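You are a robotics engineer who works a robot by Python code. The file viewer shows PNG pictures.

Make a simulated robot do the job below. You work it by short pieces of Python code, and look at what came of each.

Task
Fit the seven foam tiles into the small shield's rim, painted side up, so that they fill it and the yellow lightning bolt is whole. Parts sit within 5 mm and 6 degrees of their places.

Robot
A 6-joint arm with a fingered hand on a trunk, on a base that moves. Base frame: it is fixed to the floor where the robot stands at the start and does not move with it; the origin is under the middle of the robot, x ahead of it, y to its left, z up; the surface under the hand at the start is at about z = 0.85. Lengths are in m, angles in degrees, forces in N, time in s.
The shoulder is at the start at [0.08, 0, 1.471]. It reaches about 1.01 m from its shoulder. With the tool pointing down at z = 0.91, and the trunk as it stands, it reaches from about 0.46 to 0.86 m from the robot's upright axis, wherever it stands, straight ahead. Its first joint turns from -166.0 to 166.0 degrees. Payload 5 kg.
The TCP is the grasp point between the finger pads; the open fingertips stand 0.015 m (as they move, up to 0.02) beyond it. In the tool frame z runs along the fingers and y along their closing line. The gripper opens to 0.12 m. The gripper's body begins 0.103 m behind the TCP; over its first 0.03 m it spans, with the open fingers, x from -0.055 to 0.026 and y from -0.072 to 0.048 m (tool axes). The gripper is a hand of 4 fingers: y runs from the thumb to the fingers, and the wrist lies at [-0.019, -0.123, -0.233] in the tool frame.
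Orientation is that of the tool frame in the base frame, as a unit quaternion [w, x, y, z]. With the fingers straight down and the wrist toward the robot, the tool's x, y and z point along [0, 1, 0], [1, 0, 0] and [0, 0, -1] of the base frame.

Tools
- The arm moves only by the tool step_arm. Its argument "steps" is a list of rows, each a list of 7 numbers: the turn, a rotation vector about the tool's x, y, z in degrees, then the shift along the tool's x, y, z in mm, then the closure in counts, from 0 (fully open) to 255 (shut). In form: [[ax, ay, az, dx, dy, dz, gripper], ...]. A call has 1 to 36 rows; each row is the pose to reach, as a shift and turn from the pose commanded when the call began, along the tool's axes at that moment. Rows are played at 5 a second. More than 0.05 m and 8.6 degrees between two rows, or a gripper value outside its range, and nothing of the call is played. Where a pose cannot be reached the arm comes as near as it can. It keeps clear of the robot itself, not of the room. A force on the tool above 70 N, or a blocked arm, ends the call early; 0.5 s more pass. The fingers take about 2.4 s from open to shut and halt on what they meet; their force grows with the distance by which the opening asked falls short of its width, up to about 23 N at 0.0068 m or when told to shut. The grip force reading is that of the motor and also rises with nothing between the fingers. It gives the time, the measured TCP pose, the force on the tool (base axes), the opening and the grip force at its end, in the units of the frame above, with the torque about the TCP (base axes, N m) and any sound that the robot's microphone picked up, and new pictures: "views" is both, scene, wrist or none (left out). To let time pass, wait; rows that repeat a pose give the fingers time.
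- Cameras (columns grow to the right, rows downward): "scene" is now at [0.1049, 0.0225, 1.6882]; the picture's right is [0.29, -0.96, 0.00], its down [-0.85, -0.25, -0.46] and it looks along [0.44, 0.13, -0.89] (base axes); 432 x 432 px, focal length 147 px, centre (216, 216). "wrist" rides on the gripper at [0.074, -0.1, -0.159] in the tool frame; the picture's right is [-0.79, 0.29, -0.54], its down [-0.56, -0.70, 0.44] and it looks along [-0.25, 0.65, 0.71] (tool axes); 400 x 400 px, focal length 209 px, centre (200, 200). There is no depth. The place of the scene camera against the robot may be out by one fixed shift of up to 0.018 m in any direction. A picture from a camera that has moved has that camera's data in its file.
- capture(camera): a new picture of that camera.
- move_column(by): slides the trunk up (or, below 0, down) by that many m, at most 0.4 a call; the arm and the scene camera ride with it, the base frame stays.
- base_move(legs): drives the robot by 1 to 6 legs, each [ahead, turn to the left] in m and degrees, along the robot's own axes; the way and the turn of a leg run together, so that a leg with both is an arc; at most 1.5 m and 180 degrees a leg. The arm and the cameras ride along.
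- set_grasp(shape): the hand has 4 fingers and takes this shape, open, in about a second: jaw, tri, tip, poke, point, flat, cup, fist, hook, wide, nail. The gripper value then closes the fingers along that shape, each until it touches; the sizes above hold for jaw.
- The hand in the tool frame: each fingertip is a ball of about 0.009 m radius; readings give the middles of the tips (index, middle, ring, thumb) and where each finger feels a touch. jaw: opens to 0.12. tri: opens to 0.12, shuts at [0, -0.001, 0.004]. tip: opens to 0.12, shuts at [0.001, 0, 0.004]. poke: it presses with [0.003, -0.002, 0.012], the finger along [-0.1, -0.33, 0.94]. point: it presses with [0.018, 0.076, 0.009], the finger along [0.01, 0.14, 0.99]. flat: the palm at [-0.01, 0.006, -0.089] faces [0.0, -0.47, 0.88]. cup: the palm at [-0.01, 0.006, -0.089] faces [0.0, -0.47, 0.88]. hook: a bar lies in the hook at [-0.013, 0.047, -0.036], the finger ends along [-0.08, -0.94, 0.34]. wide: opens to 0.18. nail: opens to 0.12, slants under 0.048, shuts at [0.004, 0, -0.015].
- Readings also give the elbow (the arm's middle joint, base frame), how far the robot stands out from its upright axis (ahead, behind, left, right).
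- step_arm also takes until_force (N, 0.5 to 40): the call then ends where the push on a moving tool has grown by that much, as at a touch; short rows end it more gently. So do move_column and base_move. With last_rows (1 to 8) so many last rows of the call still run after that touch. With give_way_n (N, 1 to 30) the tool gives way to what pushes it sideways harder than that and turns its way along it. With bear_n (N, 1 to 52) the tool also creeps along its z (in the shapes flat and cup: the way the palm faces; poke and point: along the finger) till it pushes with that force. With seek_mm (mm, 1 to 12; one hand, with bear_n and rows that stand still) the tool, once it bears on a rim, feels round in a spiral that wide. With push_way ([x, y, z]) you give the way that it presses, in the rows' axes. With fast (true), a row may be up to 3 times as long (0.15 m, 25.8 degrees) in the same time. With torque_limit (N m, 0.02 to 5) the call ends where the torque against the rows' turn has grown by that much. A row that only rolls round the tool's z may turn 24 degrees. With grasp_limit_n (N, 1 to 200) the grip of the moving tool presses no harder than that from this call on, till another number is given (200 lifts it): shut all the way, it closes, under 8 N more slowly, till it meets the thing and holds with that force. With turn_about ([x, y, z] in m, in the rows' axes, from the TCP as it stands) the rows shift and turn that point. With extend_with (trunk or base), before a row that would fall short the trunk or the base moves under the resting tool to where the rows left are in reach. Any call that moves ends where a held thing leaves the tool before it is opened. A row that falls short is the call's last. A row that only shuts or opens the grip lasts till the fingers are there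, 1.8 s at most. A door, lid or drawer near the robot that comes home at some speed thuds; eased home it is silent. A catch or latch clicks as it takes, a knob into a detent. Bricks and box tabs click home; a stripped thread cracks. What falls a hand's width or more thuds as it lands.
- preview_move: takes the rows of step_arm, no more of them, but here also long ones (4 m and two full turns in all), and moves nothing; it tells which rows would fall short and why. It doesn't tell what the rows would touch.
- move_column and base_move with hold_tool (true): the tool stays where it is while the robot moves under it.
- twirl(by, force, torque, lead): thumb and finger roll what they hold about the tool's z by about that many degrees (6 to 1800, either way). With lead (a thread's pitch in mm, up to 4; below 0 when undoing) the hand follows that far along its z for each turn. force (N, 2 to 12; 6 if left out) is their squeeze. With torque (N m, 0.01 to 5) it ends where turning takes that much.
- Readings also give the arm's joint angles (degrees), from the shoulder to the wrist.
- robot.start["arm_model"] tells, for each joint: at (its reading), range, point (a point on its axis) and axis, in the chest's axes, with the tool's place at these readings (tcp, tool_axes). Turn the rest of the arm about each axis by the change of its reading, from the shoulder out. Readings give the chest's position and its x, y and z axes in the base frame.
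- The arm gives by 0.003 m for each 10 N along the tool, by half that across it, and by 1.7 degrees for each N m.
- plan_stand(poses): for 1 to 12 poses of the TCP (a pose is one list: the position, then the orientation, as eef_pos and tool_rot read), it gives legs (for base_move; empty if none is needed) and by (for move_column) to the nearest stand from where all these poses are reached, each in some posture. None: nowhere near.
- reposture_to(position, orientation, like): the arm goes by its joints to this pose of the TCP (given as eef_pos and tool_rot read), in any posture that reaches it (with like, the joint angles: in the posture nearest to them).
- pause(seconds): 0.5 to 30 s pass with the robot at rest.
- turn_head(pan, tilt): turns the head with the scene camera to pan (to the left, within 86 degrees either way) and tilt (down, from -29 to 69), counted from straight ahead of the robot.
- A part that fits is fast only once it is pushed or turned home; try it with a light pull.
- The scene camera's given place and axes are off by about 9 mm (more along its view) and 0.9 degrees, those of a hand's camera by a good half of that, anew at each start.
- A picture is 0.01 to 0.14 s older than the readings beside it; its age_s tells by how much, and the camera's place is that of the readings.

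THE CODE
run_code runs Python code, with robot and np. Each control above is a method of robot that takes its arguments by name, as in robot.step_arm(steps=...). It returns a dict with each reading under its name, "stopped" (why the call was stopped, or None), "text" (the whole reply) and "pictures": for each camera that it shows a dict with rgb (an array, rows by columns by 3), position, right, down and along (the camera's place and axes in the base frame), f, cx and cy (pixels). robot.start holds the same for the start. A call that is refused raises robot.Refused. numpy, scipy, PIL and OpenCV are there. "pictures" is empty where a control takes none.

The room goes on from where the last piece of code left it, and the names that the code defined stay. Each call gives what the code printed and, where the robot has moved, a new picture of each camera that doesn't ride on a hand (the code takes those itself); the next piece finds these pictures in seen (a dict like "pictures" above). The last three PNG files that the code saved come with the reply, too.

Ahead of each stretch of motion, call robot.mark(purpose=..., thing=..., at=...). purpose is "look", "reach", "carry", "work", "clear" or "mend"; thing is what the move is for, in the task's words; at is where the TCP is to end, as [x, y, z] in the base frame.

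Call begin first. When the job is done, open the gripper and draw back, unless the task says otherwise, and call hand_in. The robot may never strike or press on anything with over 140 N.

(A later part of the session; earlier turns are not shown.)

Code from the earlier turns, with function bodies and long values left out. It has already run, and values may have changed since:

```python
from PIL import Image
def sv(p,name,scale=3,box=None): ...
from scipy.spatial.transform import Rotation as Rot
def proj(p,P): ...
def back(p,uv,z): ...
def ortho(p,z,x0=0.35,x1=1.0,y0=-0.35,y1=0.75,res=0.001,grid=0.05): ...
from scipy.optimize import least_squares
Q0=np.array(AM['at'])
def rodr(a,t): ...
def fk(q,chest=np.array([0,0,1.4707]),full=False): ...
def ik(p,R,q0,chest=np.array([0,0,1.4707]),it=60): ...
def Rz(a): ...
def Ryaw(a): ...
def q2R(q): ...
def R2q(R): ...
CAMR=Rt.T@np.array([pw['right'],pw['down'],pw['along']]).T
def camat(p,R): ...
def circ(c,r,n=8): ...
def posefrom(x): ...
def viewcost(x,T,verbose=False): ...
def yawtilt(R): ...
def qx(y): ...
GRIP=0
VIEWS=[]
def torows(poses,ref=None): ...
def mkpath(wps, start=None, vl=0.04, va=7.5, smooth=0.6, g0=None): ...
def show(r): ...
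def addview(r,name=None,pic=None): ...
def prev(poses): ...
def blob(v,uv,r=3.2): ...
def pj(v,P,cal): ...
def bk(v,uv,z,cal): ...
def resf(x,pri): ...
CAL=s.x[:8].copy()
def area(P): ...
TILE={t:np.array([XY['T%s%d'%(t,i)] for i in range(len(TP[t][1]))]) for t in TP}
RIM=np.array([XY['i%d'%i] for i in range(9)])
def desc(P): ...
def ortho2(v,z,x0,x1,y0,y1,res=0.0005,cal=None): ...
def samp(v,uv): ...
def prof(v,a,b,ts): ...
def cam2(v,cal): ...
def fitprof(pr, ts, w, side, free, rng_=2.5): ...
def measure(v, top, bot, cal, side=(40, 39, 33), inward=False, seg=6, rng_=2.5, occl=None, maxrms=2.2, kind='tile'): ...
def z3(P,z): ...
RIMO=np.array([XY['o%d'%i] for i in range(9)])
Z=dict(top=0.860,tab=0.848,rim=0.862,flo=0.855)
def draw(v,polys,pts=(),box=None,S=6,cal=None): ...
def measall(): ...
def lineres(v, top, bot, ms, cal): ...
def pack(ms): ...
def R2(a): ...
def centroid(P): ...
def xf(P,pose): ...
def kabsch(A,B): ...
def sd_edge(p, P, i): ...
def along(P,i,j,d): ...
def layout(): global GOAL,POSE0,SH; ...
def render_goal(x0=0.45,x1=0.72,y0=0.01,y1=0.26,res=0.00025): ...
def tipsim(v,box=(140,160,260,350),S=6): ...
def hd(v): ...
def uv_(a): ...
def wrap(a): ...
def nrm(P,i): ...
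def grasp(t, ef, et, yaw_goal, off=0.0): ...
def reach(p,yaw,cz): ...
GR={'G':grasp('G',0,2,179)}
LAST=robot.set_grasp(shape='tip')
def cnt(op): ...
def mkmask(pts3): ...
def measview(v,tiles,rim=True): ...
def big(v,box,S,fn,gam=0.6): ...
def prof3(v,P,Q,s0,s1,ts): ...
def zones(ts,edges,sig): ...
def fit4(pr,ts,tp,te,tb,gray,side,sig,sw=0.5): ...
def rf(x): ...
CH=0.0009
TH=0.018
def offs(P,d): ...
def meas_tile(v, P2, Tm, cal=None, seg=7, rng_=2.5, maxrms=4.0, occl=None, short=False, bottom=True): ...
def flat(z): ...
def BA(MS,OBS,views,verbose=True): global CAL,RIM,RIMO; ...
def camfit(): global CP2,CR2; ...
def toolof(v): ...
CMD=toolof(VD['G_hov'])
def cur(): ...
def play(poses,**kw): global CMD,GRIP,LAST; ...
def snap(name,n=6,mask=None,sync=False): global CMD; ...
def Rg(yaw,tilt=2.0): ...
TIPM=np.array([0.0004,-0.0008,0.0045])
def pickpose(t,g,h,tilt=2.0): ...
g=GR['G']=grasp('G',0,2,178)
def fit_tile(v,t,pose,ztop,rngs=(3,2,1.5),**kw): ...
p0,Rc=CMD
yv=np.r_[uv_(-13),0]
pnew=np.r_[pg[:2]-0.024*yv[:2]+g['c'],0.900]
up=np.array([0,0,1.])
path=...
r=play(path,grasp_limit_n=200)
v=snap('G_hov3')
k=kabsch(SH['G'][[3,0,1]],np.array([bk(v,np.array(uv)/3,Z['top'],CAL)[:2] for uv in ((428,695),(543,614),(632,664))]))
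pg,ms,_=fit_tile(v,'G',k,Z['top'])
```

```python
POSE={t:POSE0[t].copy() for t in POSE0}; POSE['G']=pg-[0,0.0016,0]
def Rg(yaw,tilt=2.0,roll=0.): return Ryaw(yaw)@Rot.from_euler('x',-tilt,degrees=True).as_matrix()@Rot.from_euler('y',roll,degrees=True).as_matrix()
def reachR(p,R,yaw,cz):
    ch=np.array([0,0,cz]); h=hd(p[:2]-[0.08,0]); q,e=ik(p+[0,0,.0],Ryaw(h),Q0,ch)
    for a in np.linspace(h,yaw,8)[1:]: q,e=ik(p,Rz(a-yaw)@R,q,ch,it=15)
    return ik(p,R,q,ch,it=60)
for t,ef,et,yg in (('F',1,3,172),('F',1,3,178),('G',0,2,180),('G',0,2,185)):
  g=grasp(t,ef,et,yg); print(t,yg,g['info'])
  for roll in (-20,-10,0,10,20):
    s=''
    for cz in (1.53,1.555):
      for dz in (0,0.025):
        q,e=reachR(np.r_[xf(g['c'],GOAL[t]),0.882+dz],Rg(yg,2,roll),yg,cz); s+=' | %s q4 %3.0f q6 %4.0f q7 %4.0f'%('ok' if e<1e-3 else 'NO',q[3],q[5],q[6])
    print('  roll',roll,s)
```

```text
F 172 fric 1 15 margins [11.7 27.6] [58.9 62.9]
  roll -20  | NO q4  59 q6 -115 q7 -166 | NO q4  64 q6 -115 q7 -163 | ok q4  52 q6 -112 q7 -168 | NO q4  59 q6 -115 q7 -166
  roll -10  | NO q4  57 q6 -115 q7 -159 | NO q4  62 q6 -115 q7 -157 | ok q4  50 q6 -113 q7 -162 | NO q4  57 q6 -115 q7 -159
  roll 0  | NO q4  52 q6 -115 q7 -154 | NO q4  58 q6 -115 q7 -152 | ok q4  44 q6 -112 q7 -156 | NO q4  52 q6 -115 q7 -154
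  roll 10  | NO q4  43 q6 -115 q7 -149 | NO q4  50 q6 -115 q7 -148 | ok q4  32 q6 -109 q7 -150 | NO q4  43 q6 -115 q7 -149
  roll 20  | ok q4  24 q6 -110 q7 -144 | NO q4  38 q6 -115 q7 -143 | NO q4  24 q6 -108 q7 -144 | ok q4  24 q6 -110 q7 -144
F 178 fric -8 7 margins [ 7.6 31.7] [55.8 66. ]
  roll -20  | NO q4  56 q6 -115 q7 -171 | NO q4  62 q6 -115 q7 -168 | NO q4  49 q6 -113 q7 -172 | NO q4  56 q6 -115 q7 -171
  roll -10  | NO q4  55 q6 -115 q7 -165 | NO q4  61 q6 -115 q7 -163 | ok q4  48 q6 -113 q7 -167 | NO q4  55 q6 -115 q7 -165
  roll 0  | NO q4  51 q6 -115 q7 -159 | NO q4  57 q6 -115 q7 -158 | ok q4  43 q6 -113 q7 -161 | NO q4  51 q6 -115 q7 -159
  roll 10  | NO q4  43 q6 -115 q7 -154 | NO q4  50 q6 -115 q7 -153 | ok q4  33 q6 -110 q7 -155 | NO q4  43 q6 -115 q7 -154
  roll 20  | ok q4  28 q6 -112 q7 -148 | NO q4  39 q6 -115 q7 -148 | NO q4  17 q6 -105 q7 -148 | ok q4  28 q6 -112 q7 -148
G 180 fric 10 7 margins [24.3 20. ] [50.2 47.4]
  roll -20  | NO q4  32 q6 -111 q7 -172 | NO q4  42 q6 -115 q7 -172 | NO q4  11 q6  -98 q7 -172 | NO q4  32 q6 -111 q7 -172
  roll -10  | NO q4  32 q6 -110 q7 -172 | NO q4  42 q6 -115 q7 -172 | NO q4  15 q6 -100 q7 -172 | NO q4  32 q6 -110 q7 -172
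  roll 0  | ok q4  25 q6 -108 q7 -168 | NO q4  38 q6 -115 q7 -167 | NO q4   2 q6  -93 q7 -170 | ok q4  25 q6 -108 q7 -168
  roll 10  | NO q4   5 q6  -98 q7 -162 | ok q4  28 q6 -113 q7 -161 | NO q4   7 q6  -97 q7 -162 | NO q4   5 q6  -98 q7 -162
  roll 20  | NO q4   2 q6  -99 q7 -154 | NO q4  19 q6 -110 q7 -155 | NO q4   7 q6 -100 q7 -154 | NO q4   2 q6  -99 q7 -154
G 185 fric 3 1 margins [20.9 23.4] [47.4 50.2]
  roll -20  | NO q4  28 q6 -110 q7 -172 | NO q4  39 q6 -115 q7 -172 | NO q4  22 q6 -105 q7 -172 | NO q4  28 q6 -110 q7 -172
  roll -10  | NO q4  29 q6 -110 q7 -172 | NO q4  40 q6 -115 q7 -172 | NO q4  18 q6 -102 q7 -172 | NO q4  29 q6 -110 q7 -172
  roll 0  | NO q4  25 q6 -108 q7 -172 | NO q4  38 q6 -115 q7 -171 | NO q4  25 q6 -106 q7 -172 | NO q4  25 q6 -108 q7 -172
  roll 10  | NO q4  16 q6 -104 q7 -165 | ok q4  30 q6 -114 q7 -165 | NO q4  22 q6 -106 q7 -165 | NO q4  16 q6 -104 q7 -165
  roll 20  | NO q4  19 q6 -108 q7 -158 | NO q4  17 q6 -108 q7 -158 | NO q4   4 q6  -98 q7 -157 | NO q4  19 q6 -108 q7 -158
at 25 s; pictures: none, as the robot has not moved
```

```python
def pickpose(t,g,h,tilt=2.0,pose=None):
    pose=POSE[t] if pose is None else pose
    R=Rg(wrap(g['a']+pose[2]),tilt); return np.r_[xf(g['c'],pose),Z['tab']+h]-R@TIPM,R
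g=GR['F']=grasp('F',1,3,176,off=-0.003); print(g)
p,R=pickpose('F',g,0.012)
robot.mark(purpose='reach',thing='foam tile F (tip of the shield)',at=p.tolist())
path=mkpath([(p+[0,0,0.032],R,cnt(g['w']+0.024))],vl=0.03); prev(path)
r=play(path); print(r['fingertips'])
v=snap('F_hov')
pf,ms,_=fit_tile(v,'F',POSE['F'],Z['top']); print(POSE['F'])
im=draw(v,[z3(xf(offs(SH['F'],-CH),pf),Z['top'])],ms,box=(0,100,300,400),S=4); Image.fromarray(im).save('w.png')
```

```text
{'c': array([ 0.0019093 , -0.00639741]), 'a': np.float64(325.19030136198467), 'w': np.float64(0.04988437074137947), 'info': 'fric -5 10 margins [12.  27.3] [53.8 68. ]'}
6 every row is in reach
fingertips at the last pose, as now bent (base frame): [[0.723, -0.181, 0.897], [0.673, -0.161, 0.956], [0.656, -0.175, 0.965], [0.646, -0.127, 0.896]]
{'stopped': None, 'clock': 26.6, 'eef_pos': [0.6834, -0.1537, 0.9008], 'wrist_force': [-0.4, -0.4, -0.8], 'opening': 0.0732, 'finger_force': 0.0, 'joint angles': [11.1, 16.9, 0.0, 85.8, -15.9, -67.0, 25.2]} yaw/tilt [np.float64(-34.7), array([-1.2, -1.7])]
[[0.0003, 0.0447, 0.0049], [-0.0122, -0.0041, -0.0544], [-0.0325, -0.0095, -0.0654], [-0.0008, -0.0469, 0.0031]]
F_hov picture-cmd [0.53 0.23 1.46] [0.04 0.02 0.16] reading-cmd [-1.25  1.18  1.8 ] [-0.06 -0.02  0.09]
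F pose [ 682.39 -148.4     0.31] sd [0.12 0.16 0.21] n [9 2 0 6] rms 0.61
[ 0.68244439 -0.14778911  0.        ]
at 27 s; pictures: scene, w.png
```

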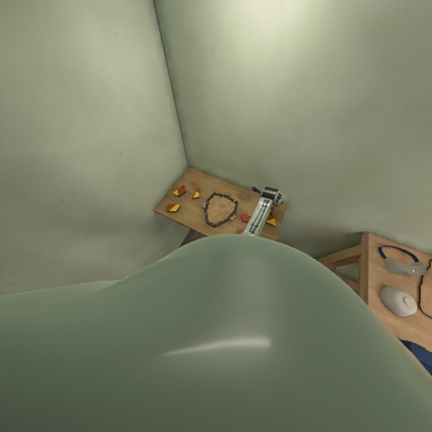

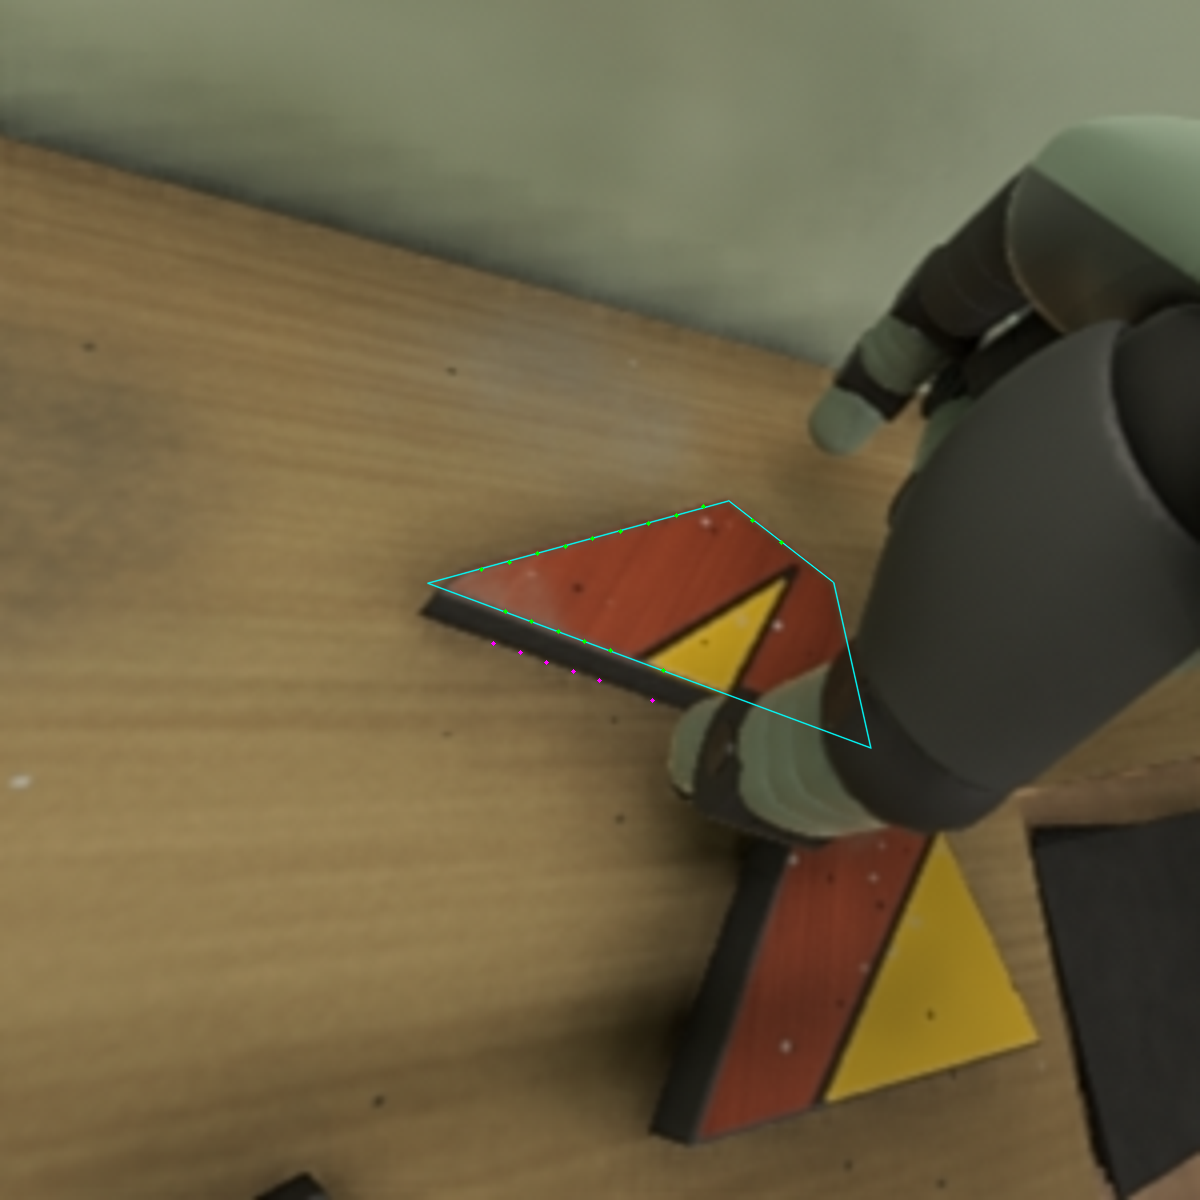

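```python
path=mkpath([(p,R,GRIP)],vl=0.012)
r=play(path,until_force=3); print(r['text'])
v=snap('F_low')
pf,ms,_=fit_tile(v,'F',POSE['F'],Z['top'])
im=draw(v,[z3(xf(offs(SH['F'],-CH),pf),Z['top'])],ms,box=(80,150,280,350),S=6); Image.fromarray(im).save('w.png')
```

```text
{'stopped': None, 'clock': 28.3, 'eef_pos': [0.6848, -0.1553, 0.8688], 'wrist_force': [0.0, 0.0, 0.4], 'opening': 0.0732, 'finger_force': 0.0, 'joint angles': [11.2, 16.6, 0.0, 80.8, -16.5, -61.9, 26.6]} yaw/tilt [np.float64(-34.7), array([-1.2, -1.7])]
clock: 28.3
eef_pos: [0.6848, -0.1553, 0.8688]
tool_rot: [0.016, 0.885, 0.464, 0.008]
wrist_force: [0.0, 0.0, 0.4]
torque: [0.01, -0.01, 0.01]
opening: 0.0732
finger_force: 0.0
shape: tip
fingertips: [[0.0003, 0.0447, 0.0049], [-0.0122, -0.0041, -0.0544], [-0.0325, -0.0095, -0.0654], [-0.0008, -0.0469, 0.0031]]
joint angles: [11.2, 16.6, 0.0, 80.8, -16.5, -61.9, 26.6]
elbow: [0.2295, -0.0298, 1.092]
joints allow a turn about the tool's z of: [90.0, -110.0]
trunk travel left (down, up): [-0.75, 0.09]
robot x, y, heading: [-0.0027, -0.0016, 0.0]
stands out: [0.747, 0.296, 0.338, 0.338]
chest position: [0.0001, 0.0004, 1.4706]
chest axes: [[1.0, 0.0, -0.0001], [0.0, 1.0, 0.0], [0.0001, 0.0, 1.0]]
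head pan, tilt: [16.7, 62.5]
F_low picture-cmd [ 1.02 -0.94  0.96] [ 0.01 -0.    0.08] reading-cmd [ 0.15 -0.42  1.8 ] [-0.06 -0.02  0.14]
F pose [ 682.1  -148.88    0.25] sd [0.12 0.16 0.2 ] n [8 0 0 8] rms 0.66
at 28 s; pictures: scene, w.png
```

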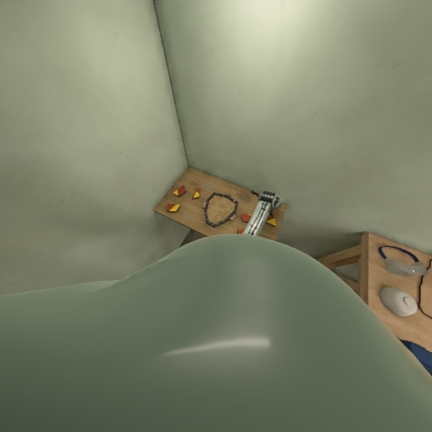

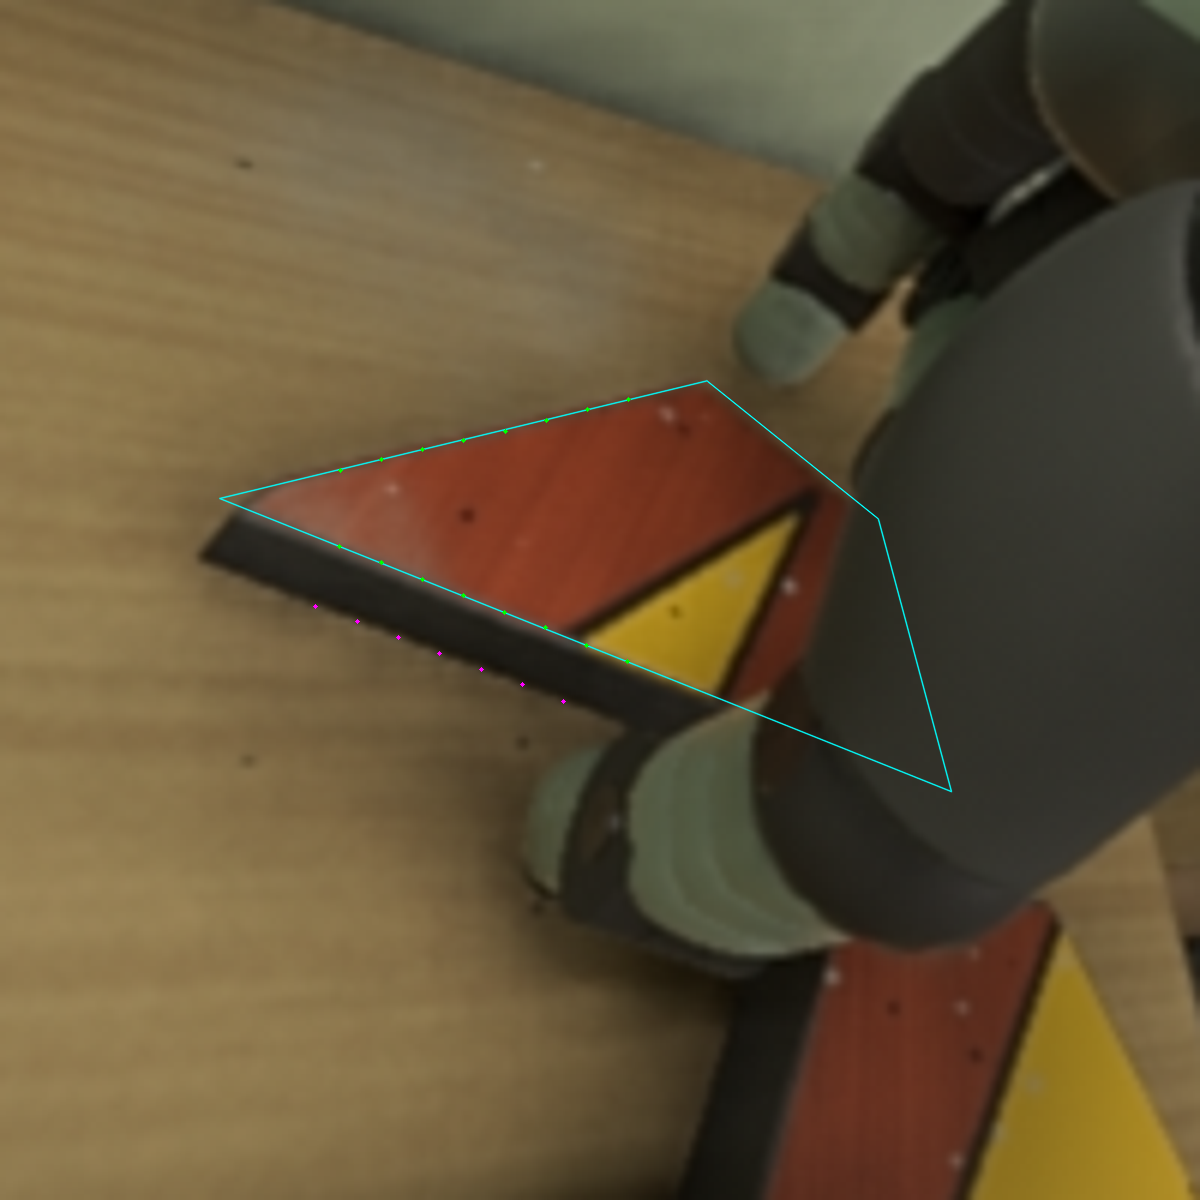

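```python
c1=cnt(g['w']-0.0025); print(c1)
r=play([(p,R,118),(p,R,138),(p,R,c1)]); print(r['text'])
v=snap('F_grip')
im=draw(v,[z3(xf(offs(SH['F'],-CH),pf),Z['top'])],[],box=(80,150,280,350),S=6); Image.fromarray(im).save('w.png')
```

```text
154.30821217456864
{'stopped': None, 'clock': 30.6, 'eef_pos': [0.6848, -0.1553, 0.869], 'wrist_force': [0.4, -0.9, 0.9], 'opening': 0.0454, 'finger_force': 4.0, 'joint angles': [11.2, 16.6, 0.0, 80.9, -16.5, -61.9, 26.6]} yaw/tilt [np.float64(-34.7), array([-1.2, -1.7])]
clock: 30.6
eef_pos: [0.6848, -0.1553, 0.869]
tool_rot: [0.016, 0.885, 0.464, 0.008]
wrist_force: [0.4, -0.9, 0.9]
mean force: [-0.05, -0.07, -0.07]
torque: [0.0, 0.0, -0.02]
opening: 0.0454
finger_force: 4.0
shape: tip
fingertips: [[-0.0001, 0.0311, 0.0055], [-0.0112, -0.0045, -0.0629], [-0.033, -0.0078, -0.0713], [-0.0006, -0.0326, 0.0024]]
touch: [[0.0009, 0.0255, 0.0053], -, -, [0.0005, -0.0247, 0.0037]]
joint angles: [11.2, 16.6, 0.0, 80.9, -16.5, -61.9, 26.6]
elbow: [0.2299, -0.0305, 1.0885]
joints allow a turn about the tool's z of: [90.0, -110.0]
trunk travel left (down, up): [-0.75, 0.09]
robot x, y, heading: [-0.0027, -0.0016, 0.0]
stands out: [0.741, 0.296, 0.338, 0.338]
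chest position: [0.0001, 0.0005, 1.4706]
chest axes: [[1.0, 0.0, -0.0001], [0.0, 1.0, 0.0], [0.0001, 0.0, 1.0]]
head pan, tilt: [16.7, 62.5]
F_grip picture-cmd [ 1.09 -0.96  1.2 ] [ 0.   -0.03  0.07] reading-cmd [ 0.15 -0.42  2.  ] [-0.06 -0.02  0.14]
at 31 s; pictures: scene, w.png
```

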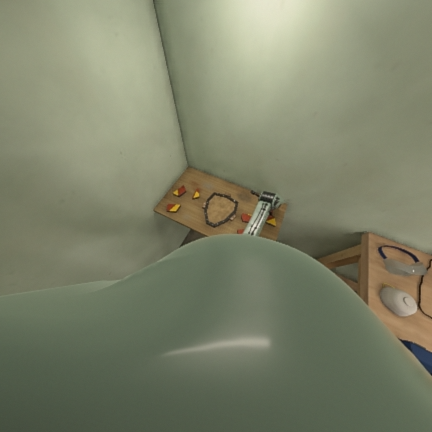

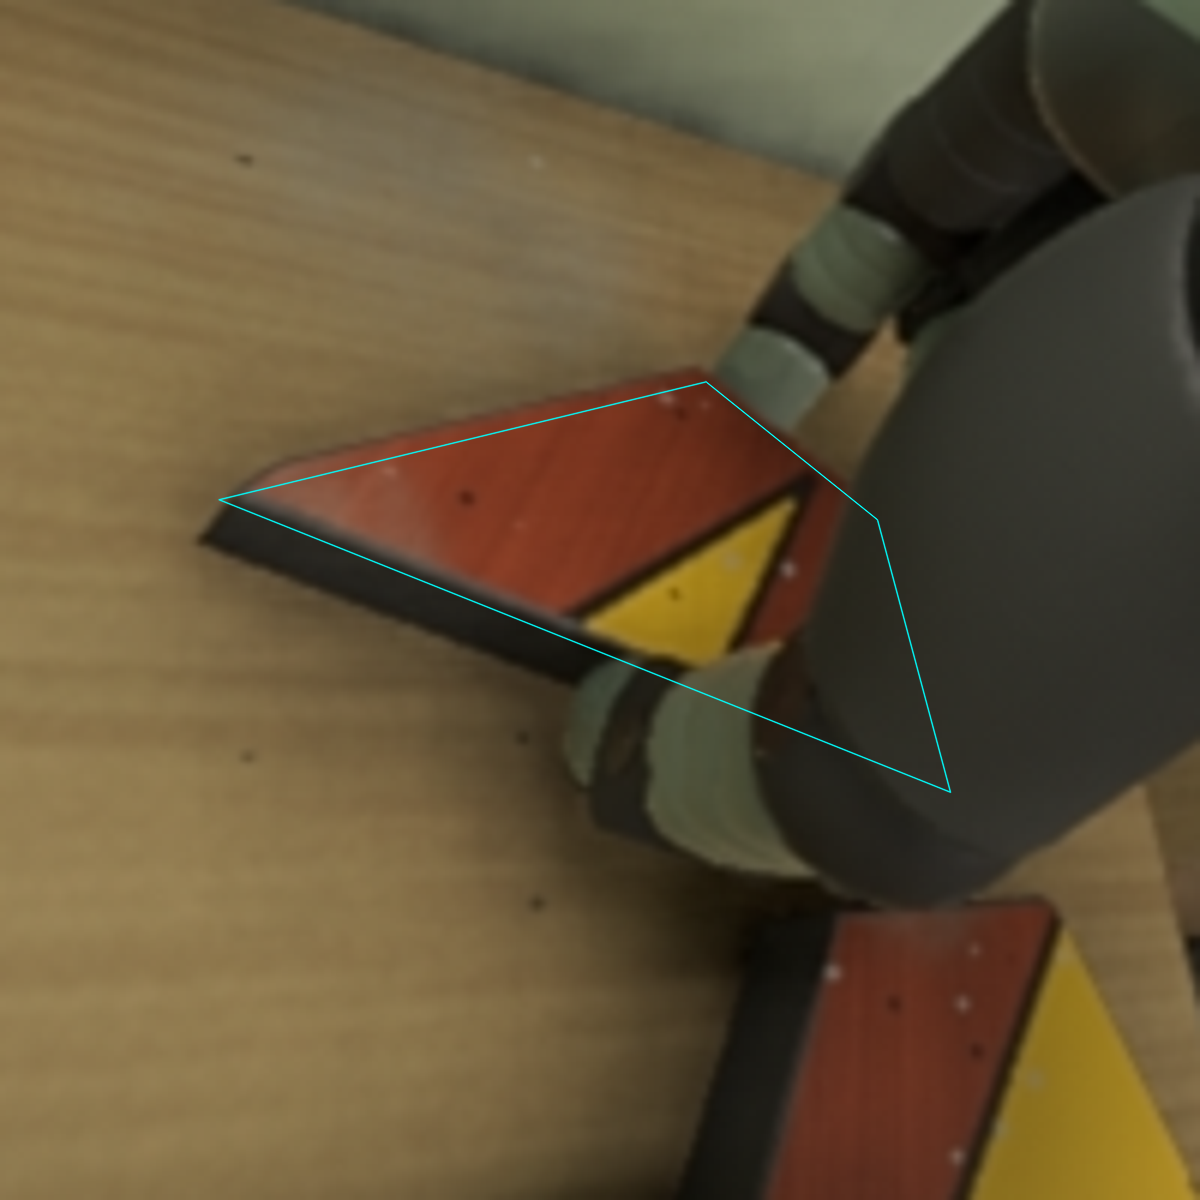

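```python
HM45=mkmask([(1200,440),(860,380),(770,420),(690,490),(635,575),(598,635),(612,665),(635,668),(670,620),(690,610),(665,700),(640,775),(600,780),(560,775),(535,780),(520,810),(535,860),(600,890),(690,905),(740,885),(945,740),(1080,930),(1200,1025)])
v['mask']=HM45
pf,ms,_=fit_tile(v,'F',pf+[0.002,-0.001,0],Z['top'])
def inhand(v,pose,zt):
    # tile frame (origin: centroid on the top face) in the true camera frame
    c,R=cam2(v,CAL); return R.T@(np.r_[pose[:2],zt]-c),R.T@Rz(pose[2])
HAND=inhand(v,pf,Z['top'])
def fit_held(v,t,H,pri=(.002,3.),rngs=(2.5,1.5),**kw):
    c,R=cam2(v,CAL); P=SH[t]; pa=offs(P,-CH); o0=c+R@H[0]; Rw=R@H[1]; x=np.zeros(6)
    def W(p,dp,x): return o0+x[:3]+(z3(p,-dp)@(Rot.from_rotvec(x[3:],degrees=True).as_matrix()@Rw).T)
    for rg in rngs:
        ms=meas_tile(v,P,lambda p,dp:W(p,dp,x),rng_=rg,**kw); pk=pack(ms)
        s=least_squares(lambda x:np.r_[lineres(v,W(pa,0,x),W(P,TH-.0004,x),pk,CAL),x/[pri[0],pri[0],pri[0]/4,pri[1],pri[1],pri[1]]],x,x_scale=[.001]*3+[1]*3,loss='soft_l1'); x=s.x
    print('held shift',np.round(x*[1e3,1e3,1e3,1,1,1],2),'n',np.bincount([m[0] for m in ms if m[1]==0],minlength=len(P)),'rms %.2f'%np.sqrt(np.mean(s.fun**2)))
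    return (R.T@(o0+x[:3]-c),R.T@Rot.from_rotvec(x[3:],degrees=True).as_matrix()@Rw),ms
def heldpoly(v,t,H,dp=0):
    c,R=cam2(v,CAL); return c+(H[0]+z3(offs(SH[t],-CH) if dp==0 else SH[t],-dp)@H[1].T)@R.T
robot.mark(purpose='carry',thing='foam tile F (tip of the shield)',at=[*xf(g['c'],GOAL['F']),0.881])
LAST=robot.move_column(by=0.087); print(LAST['text']); CMD=(CMD[0]+[0,0,0.087],CMD[1])
v2=snap('F_up',mask=HM45)
H2,ms=fit_held(v2,'F',HAND)
Image.fromarray(draw(v2,[heldpoly(v2,'F',HAND)],ms,box=(80,150,280,350),S=6)).save('w.png')
```

```text
F pose [ 684.92 -149.19    0.57] sd [0.16 0.2  0.27] n [7 0 0 6] rms 0.81
clock: 32.2
eef_pos: [0.6856, -0.1562, 0.9562]
tool_rot: [0.016, 0.885, 0.464, 0.008]
wrist_force: [-0.6, -0.5, 1.0]
torque: [0.02, -0.03, 0.02]
opening: 0.0449
finger_force: 0.6
shape: tip
fingertips: [[0.0002, 0.0318, 0.005], [-0.0111, -0.0049, -0.0572], [-0.0324, -0.0077, -0.0669], [-0.0006, -0.035, 0.0044]]
touch: [[-0.0004, 0.0231, 0.0048], -, -, [0.0016, -0.0254, 0.0042]]
joint angles: [11.3, 16.7, 0.0, 80.8, -16.5, -61.8, 26.6]
elbow: [0.2282, -0.0308, 1.1772]
trunk travel left (down, up): [-0.837, 0.003]
robot x, y, heading: [-0.0027, -0.0016, 0.0]
stands out: [0.742, 0.296, 0.338, 0.338]
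chest position: [-0.0002, -0.0014, 1.557]
chest axes: [[1.0, 0.0, -0.0003], [0.0, 1.0, 0.0001], [0.0003, -0.0001, 1.0]]
head pan, tilt: [16.7, 62.5]
F_up picture-cmd [ 1.62 -0.29  1.12] [0.02 0.02 0.11] reading-cmd [ 0.95 -1.32  2.2 ] [-0.06 -0.02  0.14]
held shift [-0.85  0.28 -0.02 -0.2   1.34 -0.45] n [9 0 0 6] rms 0.40
at 32 s; pictures: scene, w.png
```

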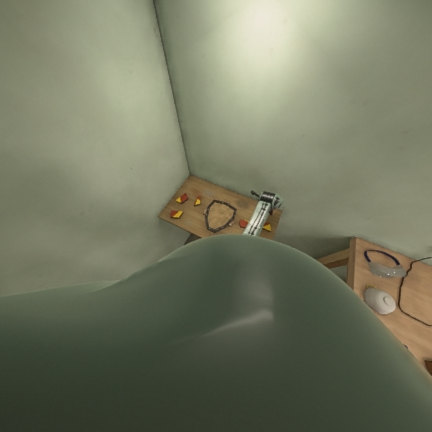

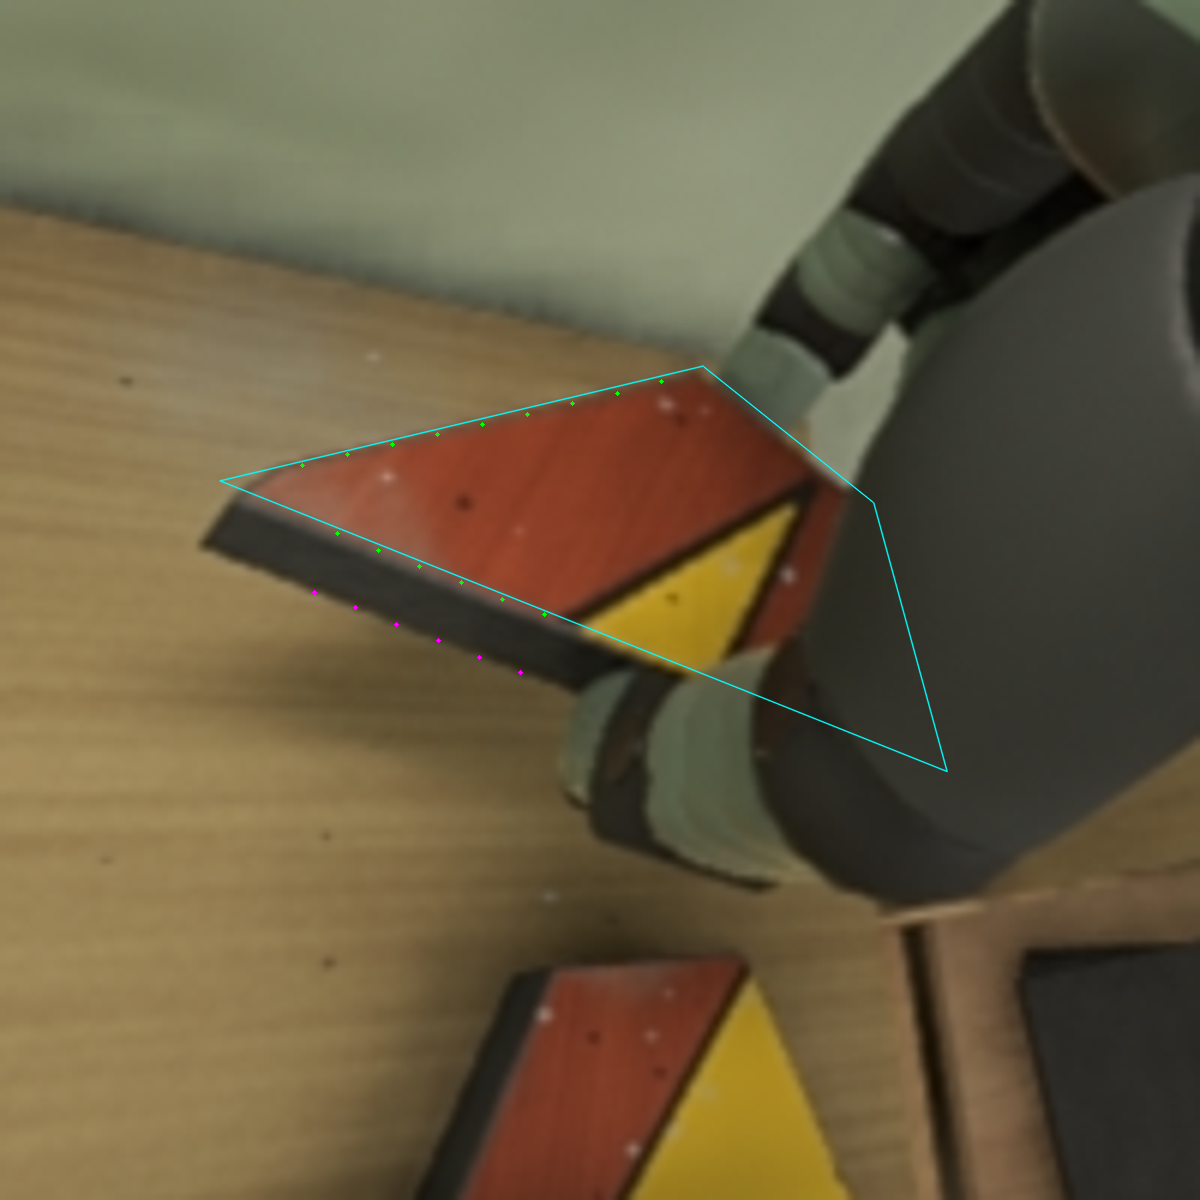

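```python
r=robot.pause(seconds=0.5); print(r['text']); LAST=r
v3=snap('F_up2',mask=HM45); VIEWS.pop()
H3,ms=fit_held(v3,'F',H2)
def cam_in_tool():
    # true camera frame in my tool frame
    return CP2+CR2@(CAMR.T@CAL[:3]),CR2@Rot.from_rotvec(CAL[3:6]).as_matrix()
def tool_for(H,pose,ztop,level=None):
    cp,cR=cam_in_tool(); ot=cp+cR@H[0]; Rt_=cR@H[1]
    R=Rz(pose[2])@Rt_.T
    return np.r_[pose[:2],ztop]-R@ot,R
ph,Rh=tool_for(HAND,GOAL['F']+[0.016,0,0],Z['flo']+TH+0.017); print(ph,yawtilt(Rh))
def chk(path,q=None,cz=None):
    q=np.array(LAST['joint angles']) if q is None else q; ch=np.array([0,0,LAST['chest position'][2] if cz is None else cz]); out=[]
    for p_,R_,_ in path:
        q,e=ik(p_,R_,q,ch,it=40); out.append([*np.round(p_,3),round(yawtilt(R_)[0]),*np.round(q[3:]),round(e*1e3,1)])
    print(np.array(out))
def turnpath(pts,R0_,R1_,dyaw,g,**kw):
    # pts: (position, share of the turn); the turn is dyaw about z plus the small rest
    rest=Rot.from_matrix((Rz(dyaw)@R0_).T@R1_).as_rotvec(); wps=[]; pp,ff=cur()[0],0.; g0=GRIP
    for w in pts:
        p_,f=np.array(w[0],float),w[1]; n=max(1,int(abs((f-ff)*dyaw)//60)+1); g1=w[3] if len(w)>3 else g
        for k in range(1,n+1):
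            fk_=ff+(f-ff)*k/n; wps.append((pp+(p_-pp)*k/n,Rz(dyaw*fk_)@R0_@Rot.from_rotvec(rest*fk_).as_matrix(),g0+(g1-g0)*k/n,*([w[2]] if len(w)>2 and w[2] else [])))
        pp,ff,g0=p_,f,g1
    return mkpath(wps,**kw)
dy=(yawtilt(Rh)[0]-yawtilt(CMD[1])[0])%360; print(dy)
path=turnpath([((0.64,-0.08,0.915),0.25),((0.575,0.08,0.905),0.7),(ph,1)],CMD[1],Rh,dy,GRIP,va=7.8); chk(path); prev(path)
```

```text
clock: 32.8
eef_pos: [0.6855, -0.1561, 0.9566]
tool_rot: [0.016, 0.885, 0.464, 0.008]
wrist_force: [-0.1, 0.0, 0.4]
mean force: [0.12, 0.07, -0.25]
torque: [0.0, 0.03, 0.0]
opening: 0.0449
finger_force: 0.9
shape: tip
fingertips: [[0.0002, 0.0318, 0.005], [-0.0111, -0.0049, -0.0572], [-0.0331, -0.009, -0.0676], [-0.0006, -0.035, 0.0044]]
touch: [[0.0005, 0.0243, 0.0053], -, -, [0.0009, -0.026, 0.0039]]
joint angles: [11.2, 16.6, 0.0, 80.8, -16.5, -61.8, 26.6]
elbow: [0.2282, -0.0308, 1.1772]
trunk travel left (down, up): [-0.837, 0.003]
robot x, y, heading: [-0.0027, -0.0016, 0.0]
stands out: [0.741, 0.296, 0.338, 0.338]
chest position: [-0.0005, -0.0014, 1.557]
chest axes: [[1.0, 0.0, -0.0001], [0.0, 1.0, 0.0001], [0.0001, -0.0001, 1.0]]
head pan, tilt: [16.7, 62.5]
F_up2 picture-cmd [ 1.5  -0.21  1.46] [0.01 0.   0.12] reading-cmd [ 0.85 -1.22  2.6 ] [-0.06 -0.02  0.14]
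held shift [0.06 0.03 0.01 0.31 0.12 0.13] n [9 0 0 6] rms 0.33
[0.5130225  0.1514036  0.89662376] (np.float64(175.49986283367272), array([0.13966344, 2.02265052]))
210.30956147168806
[[   0.682   -0.151    0.952  -32.      81.     -14.     -61.      23.       0.   ]
 [   0.676   -0.141    0.947  -25.      83.      -9.     -59.      15.       0.   ]
 [   0.67    -0.13     0.941  -17.      83.      -3.     -58.       5.       0.   ]
 [   0.663   -0.119    0.935  -10.      84.       3.     -57.      -5.       0.   ]
 [   0.657   -0.108    0.93    -2.      84.      10.     -57.     -16.       0.   ]
 [   0.65    -0.098    0.924    5.      83.      16.     -58.     -26.       0.   ]
 [   0.644   -0.087    0.919   13.      82.      21.     -60.     -35.       0.   ]
 [   0.638   -0.075    0.915   21.      81.      26.     -63.     -44.       0.   ]
 [   0.633   -0.062    0.914   28.      79.      30.     -66.     -52.       0.   ]
 [   0.627   -0.049    0.913   36.      78.      33.     -69.     -59.       0.   ]
 [   0.622   -0.036    0.912   44.      76.      35.     -73.     -66.       0.   ]
 [   0.617   -0.023    0.911   51.      74.      37.     -76.     -72.       0.   ]
 [   0.612   -0.01     0.911   59.      72.      38.     -80.     -78.       0.   ]
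 [   0.606    0.003    0.91    67.      70.      39.     -83.     -84.       0.   ]
 [   0.601    0.015    0.909   74.      67.      39.     -86.     -89.       0.   ]
 [   0.596    0.028    0.908   82.      64.      39.     -89.     -95.       0.   ]
 [   0.591    0.041    0.907   90.      62.      38.     -92.    -100.       0.   ]
 [   0.585    0.054    0.907   97.      59.      38.     -95.    -105.       0.   ]
 [   0.58     0.067    0.906  105.      55.      36.     -97.    -110.       0.   ]
 [   0.574    0.079    0.905  112.      52.      35.     -99.    -116.       0.   ]
 [   0.567    0.089    0.904  120.      50.      33.    -101.    -121.       0.   ]
 [   0.56     0.097    0.903  128.      47.      31.    -103.    -126.       0.   ]
 [   0.552    0.106    0.902  135.      45.      29.    -105.    -132.       0.   ]
 [   0.545    0.115    0.901  143.      43.      26.    -107.    -137.       0.   ]
 [   0.537    0.123    0.9    151.      42.      23.    -108.    -142.       0.   ]
 [   0.53     0.132    0.899  158.      40.      20.    -109.    -147.       0.   ]
 [   0.522    0.141    0.898  166.      40.      18.    -110.    -152.       0.   ]
 [   0.516    0.148    0.897  173.      40.      15.    -112.    -157.       0.   ]
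 [   0.513    0.151    0.897  175.      40.      14.    -112.    -159.       0.   ]]
29 would fall short: row 25, 26, 27, 28, 29 (row 25: joint 6 at its end (1 is at the shoulder); short by 0.003 m and 56.0 degrees; another posture of the arm reaches the last pose; with extend_with the robot looks for a place from which the rows are in reach)
fingertips at the last pose, as now bent (base frame): [[0.483, 0.154, 0.894], [0.522, 0.162, 0.955], [0.528, 0.184, 0.964], [0.549, 0.149, 0.893]]
at 33 s; pictures: scene
```

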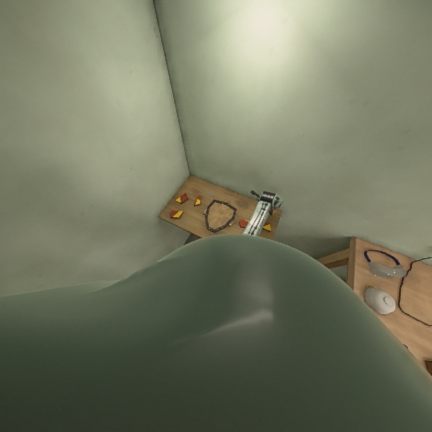

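```python
for n in (20,22,23,24,25,26):
    r=robot.preview_move(steps=torows(path[:n])); print(n,r['text'].split('\n')[0])
print({k:v for k,v in r.items() if k not in('text','pictures')})
```

```text
20 every row is in reach
22 every row is in reach
23 every row is in reach
24 every row is in reach
25 would fall short: row 25 (row 25: joint 6 at its end (1 is at the shoulder); short by 0.003 m and 56.0 degrees; another posture of the arm reaches the last pose; with extend_with the robot looks for a place from which the rows are in reach)
26 would fall short: row 25, 26 (row 25: joint 6 at its end (1 is at the shoulder); short by 0.003 m and 56.0 degrees; another posture of the arm reaches the last pose; with extend_with the robot looks for a place from which the rows are in reach)
{'stopped': None, 'would fall short': 'row 25, 26 (row 25: joint 6 at its end (1 is at the shoulder); short by 0.003 m and 56.0 degrees; another posture of the arm reaches the last pose; with extend_with the robot looks for a place from which the rows are in reach)', 'fingertips at the last pose, as now bent (base frame)': [[0.502, 0.144, 0.896], [0.542, 0.14, 0.957], [0.554, 0.159, 0.967], [0.564, 0.119, 0.895]]}
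at 33 s; pictures: scene
```

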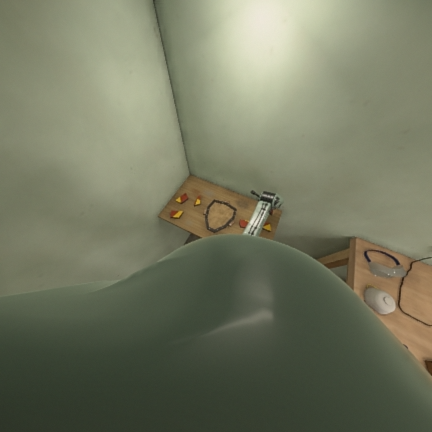

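```python
def torows(poses,ref=None):
    p0,R0_=ref if ref is not None else cur(); rows=[]; last=np.zeros(3)
    for p,R,g in poses:
        rv=Rot.from_matrix(R0_.T@R).as_rotvec(degrees=True); n=np.linalg.norm(rv)
        if n>1e-6:
            alt=rv*(1-360/n)
            if np.linalg.norm(alt-last)<np.linalg.norm(rv-last): rv=alt
        last=rv; rows.append([*np.round(rv,3).tolist(),*np.round(R0_.T@(p-p0)*1000,2).tolist(),int(round(g))])
    return rows
prev(path)
pe,Re=tool_for(HAND,GOAL['F'],Z['flo']+TH+0.001); print(pe)
ext=path+mkpath([(pe+[0.004,0,0.002],Re,GRIP),(pe,Re,GRIP),(pe+[0.0,0,0.004],Re,GRIP)],start=(ph,Rh),vl=0.01); prev(ext); chk(ext[-6:],q=np.array([0,45,0,40,14,-112,-159.]))
print(torows(path)[21:27])
```

```text
29 every row is in reach
fingertips at the last pose, as now bent (base frame): [[0.483, 0.154, 0.894], [0.522, 0.162, 0.955], [0.528, 0.184, 0.964], [0.549, 0.149, 0.893]]
[0.4970225  0.1514036  0.88062376]
34 every row is in reach
fingertips at the last pose, as now bent (base frame): [[0.467, 0.154, 0.882], [0.506, 0.162, 0.942], [0.513, 0.184, 0.952], [0.534, 0.149, 0.88]]
[[   0.513    0.151    0.897  175.      40.      14.    -112.    -159.       0.   ]
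 [   0.511    0.151    0.894  175.      40.      14.    -112.    -159.       0.   ]
 [   0.507    0.151    0.889  175.      40.      14.    -111.    -159.       0.   ]
 [   0.502    0.151    0.885  175.      41.      14.    -111.    -159.       0.   ]
 [   0.498    0.151    0.884  175.      42.      14.    -112.    -158.       0.   ]
 [   0.497    0.151    0.885  175.      43.      14.    -112.    -158.       0.   ]]
[[0.017, 5.706, -162.452, 135.9, -248.02, 42.4, 154], [0.021, 5.974, -170.091, 138.72, -259.15, 43.03, 154], [0.025, 6.243, -177.73, 141.54, -270.28, 43.66, 154], [0.03, 6.511, -185.37, 144.35, -281.42, 44.29, 154], [0.035, 6.779, -193.009, 147.17, -292.55, 44.91, 154], [0.041, 7.045, -200.613, 149.97, -303.63, 45.54, 154]]
at 33 s; pictures: scene
```

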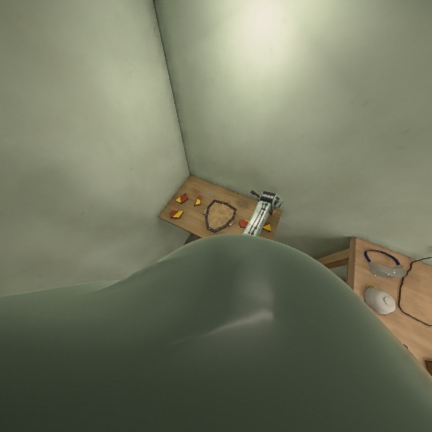

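```python
r=play(path); print(r['fingertips'],r.get('touch'))
v=snap('F_over',mask=HM45)
H3,ms=fit_held(v,'F',H2)
Image.fromarray(draw(v,[heldpoly(v,'F',H3),z3(RIM,Z['rim']),z3(RIMO,Z['rim'])],ms,box=(0,100,300,400),S=4)).save('w.png')
```

```text
{'stopped': None, 'clock': 38.8, 'eef_pos': [0.5151, 0.1516, 0.8971], 'wrist_force': [-0.1, 0.3, 0.5], 'opening': 0.0449, 'finger_force': 0.5, 'joint angles': [-15.8, 35.3, 0.0, 40.7, 13.8, -112.2, -158.4]} yaw/tilt [np.float64(175.2), array([0.1, 1.5])]
[[0.0002, 0.0318, 0.005], [-0.0111, -0.0049, -0.0572], [-0.0327, -0.0087, -0.0665], [-0.0006, -0.035, 0.0044]] [[-0.0006, 0.0242, 0.0052], None, None, [0.0011, -0.0261, 0.0034]]
F_over picture-cmd [ 0.82 -0.35  1.49] [-0.04 -0.42 -0.3 ] reading-cmd [2.08 0.2  0.48] [-0.   -0.49 -0.28]
held shift [-0.13  0.67  0.01  0.35 -0.73 -0.14] n [7 0 0 3] rms 0.29
at 39 s; pictures: scene, w.png
```

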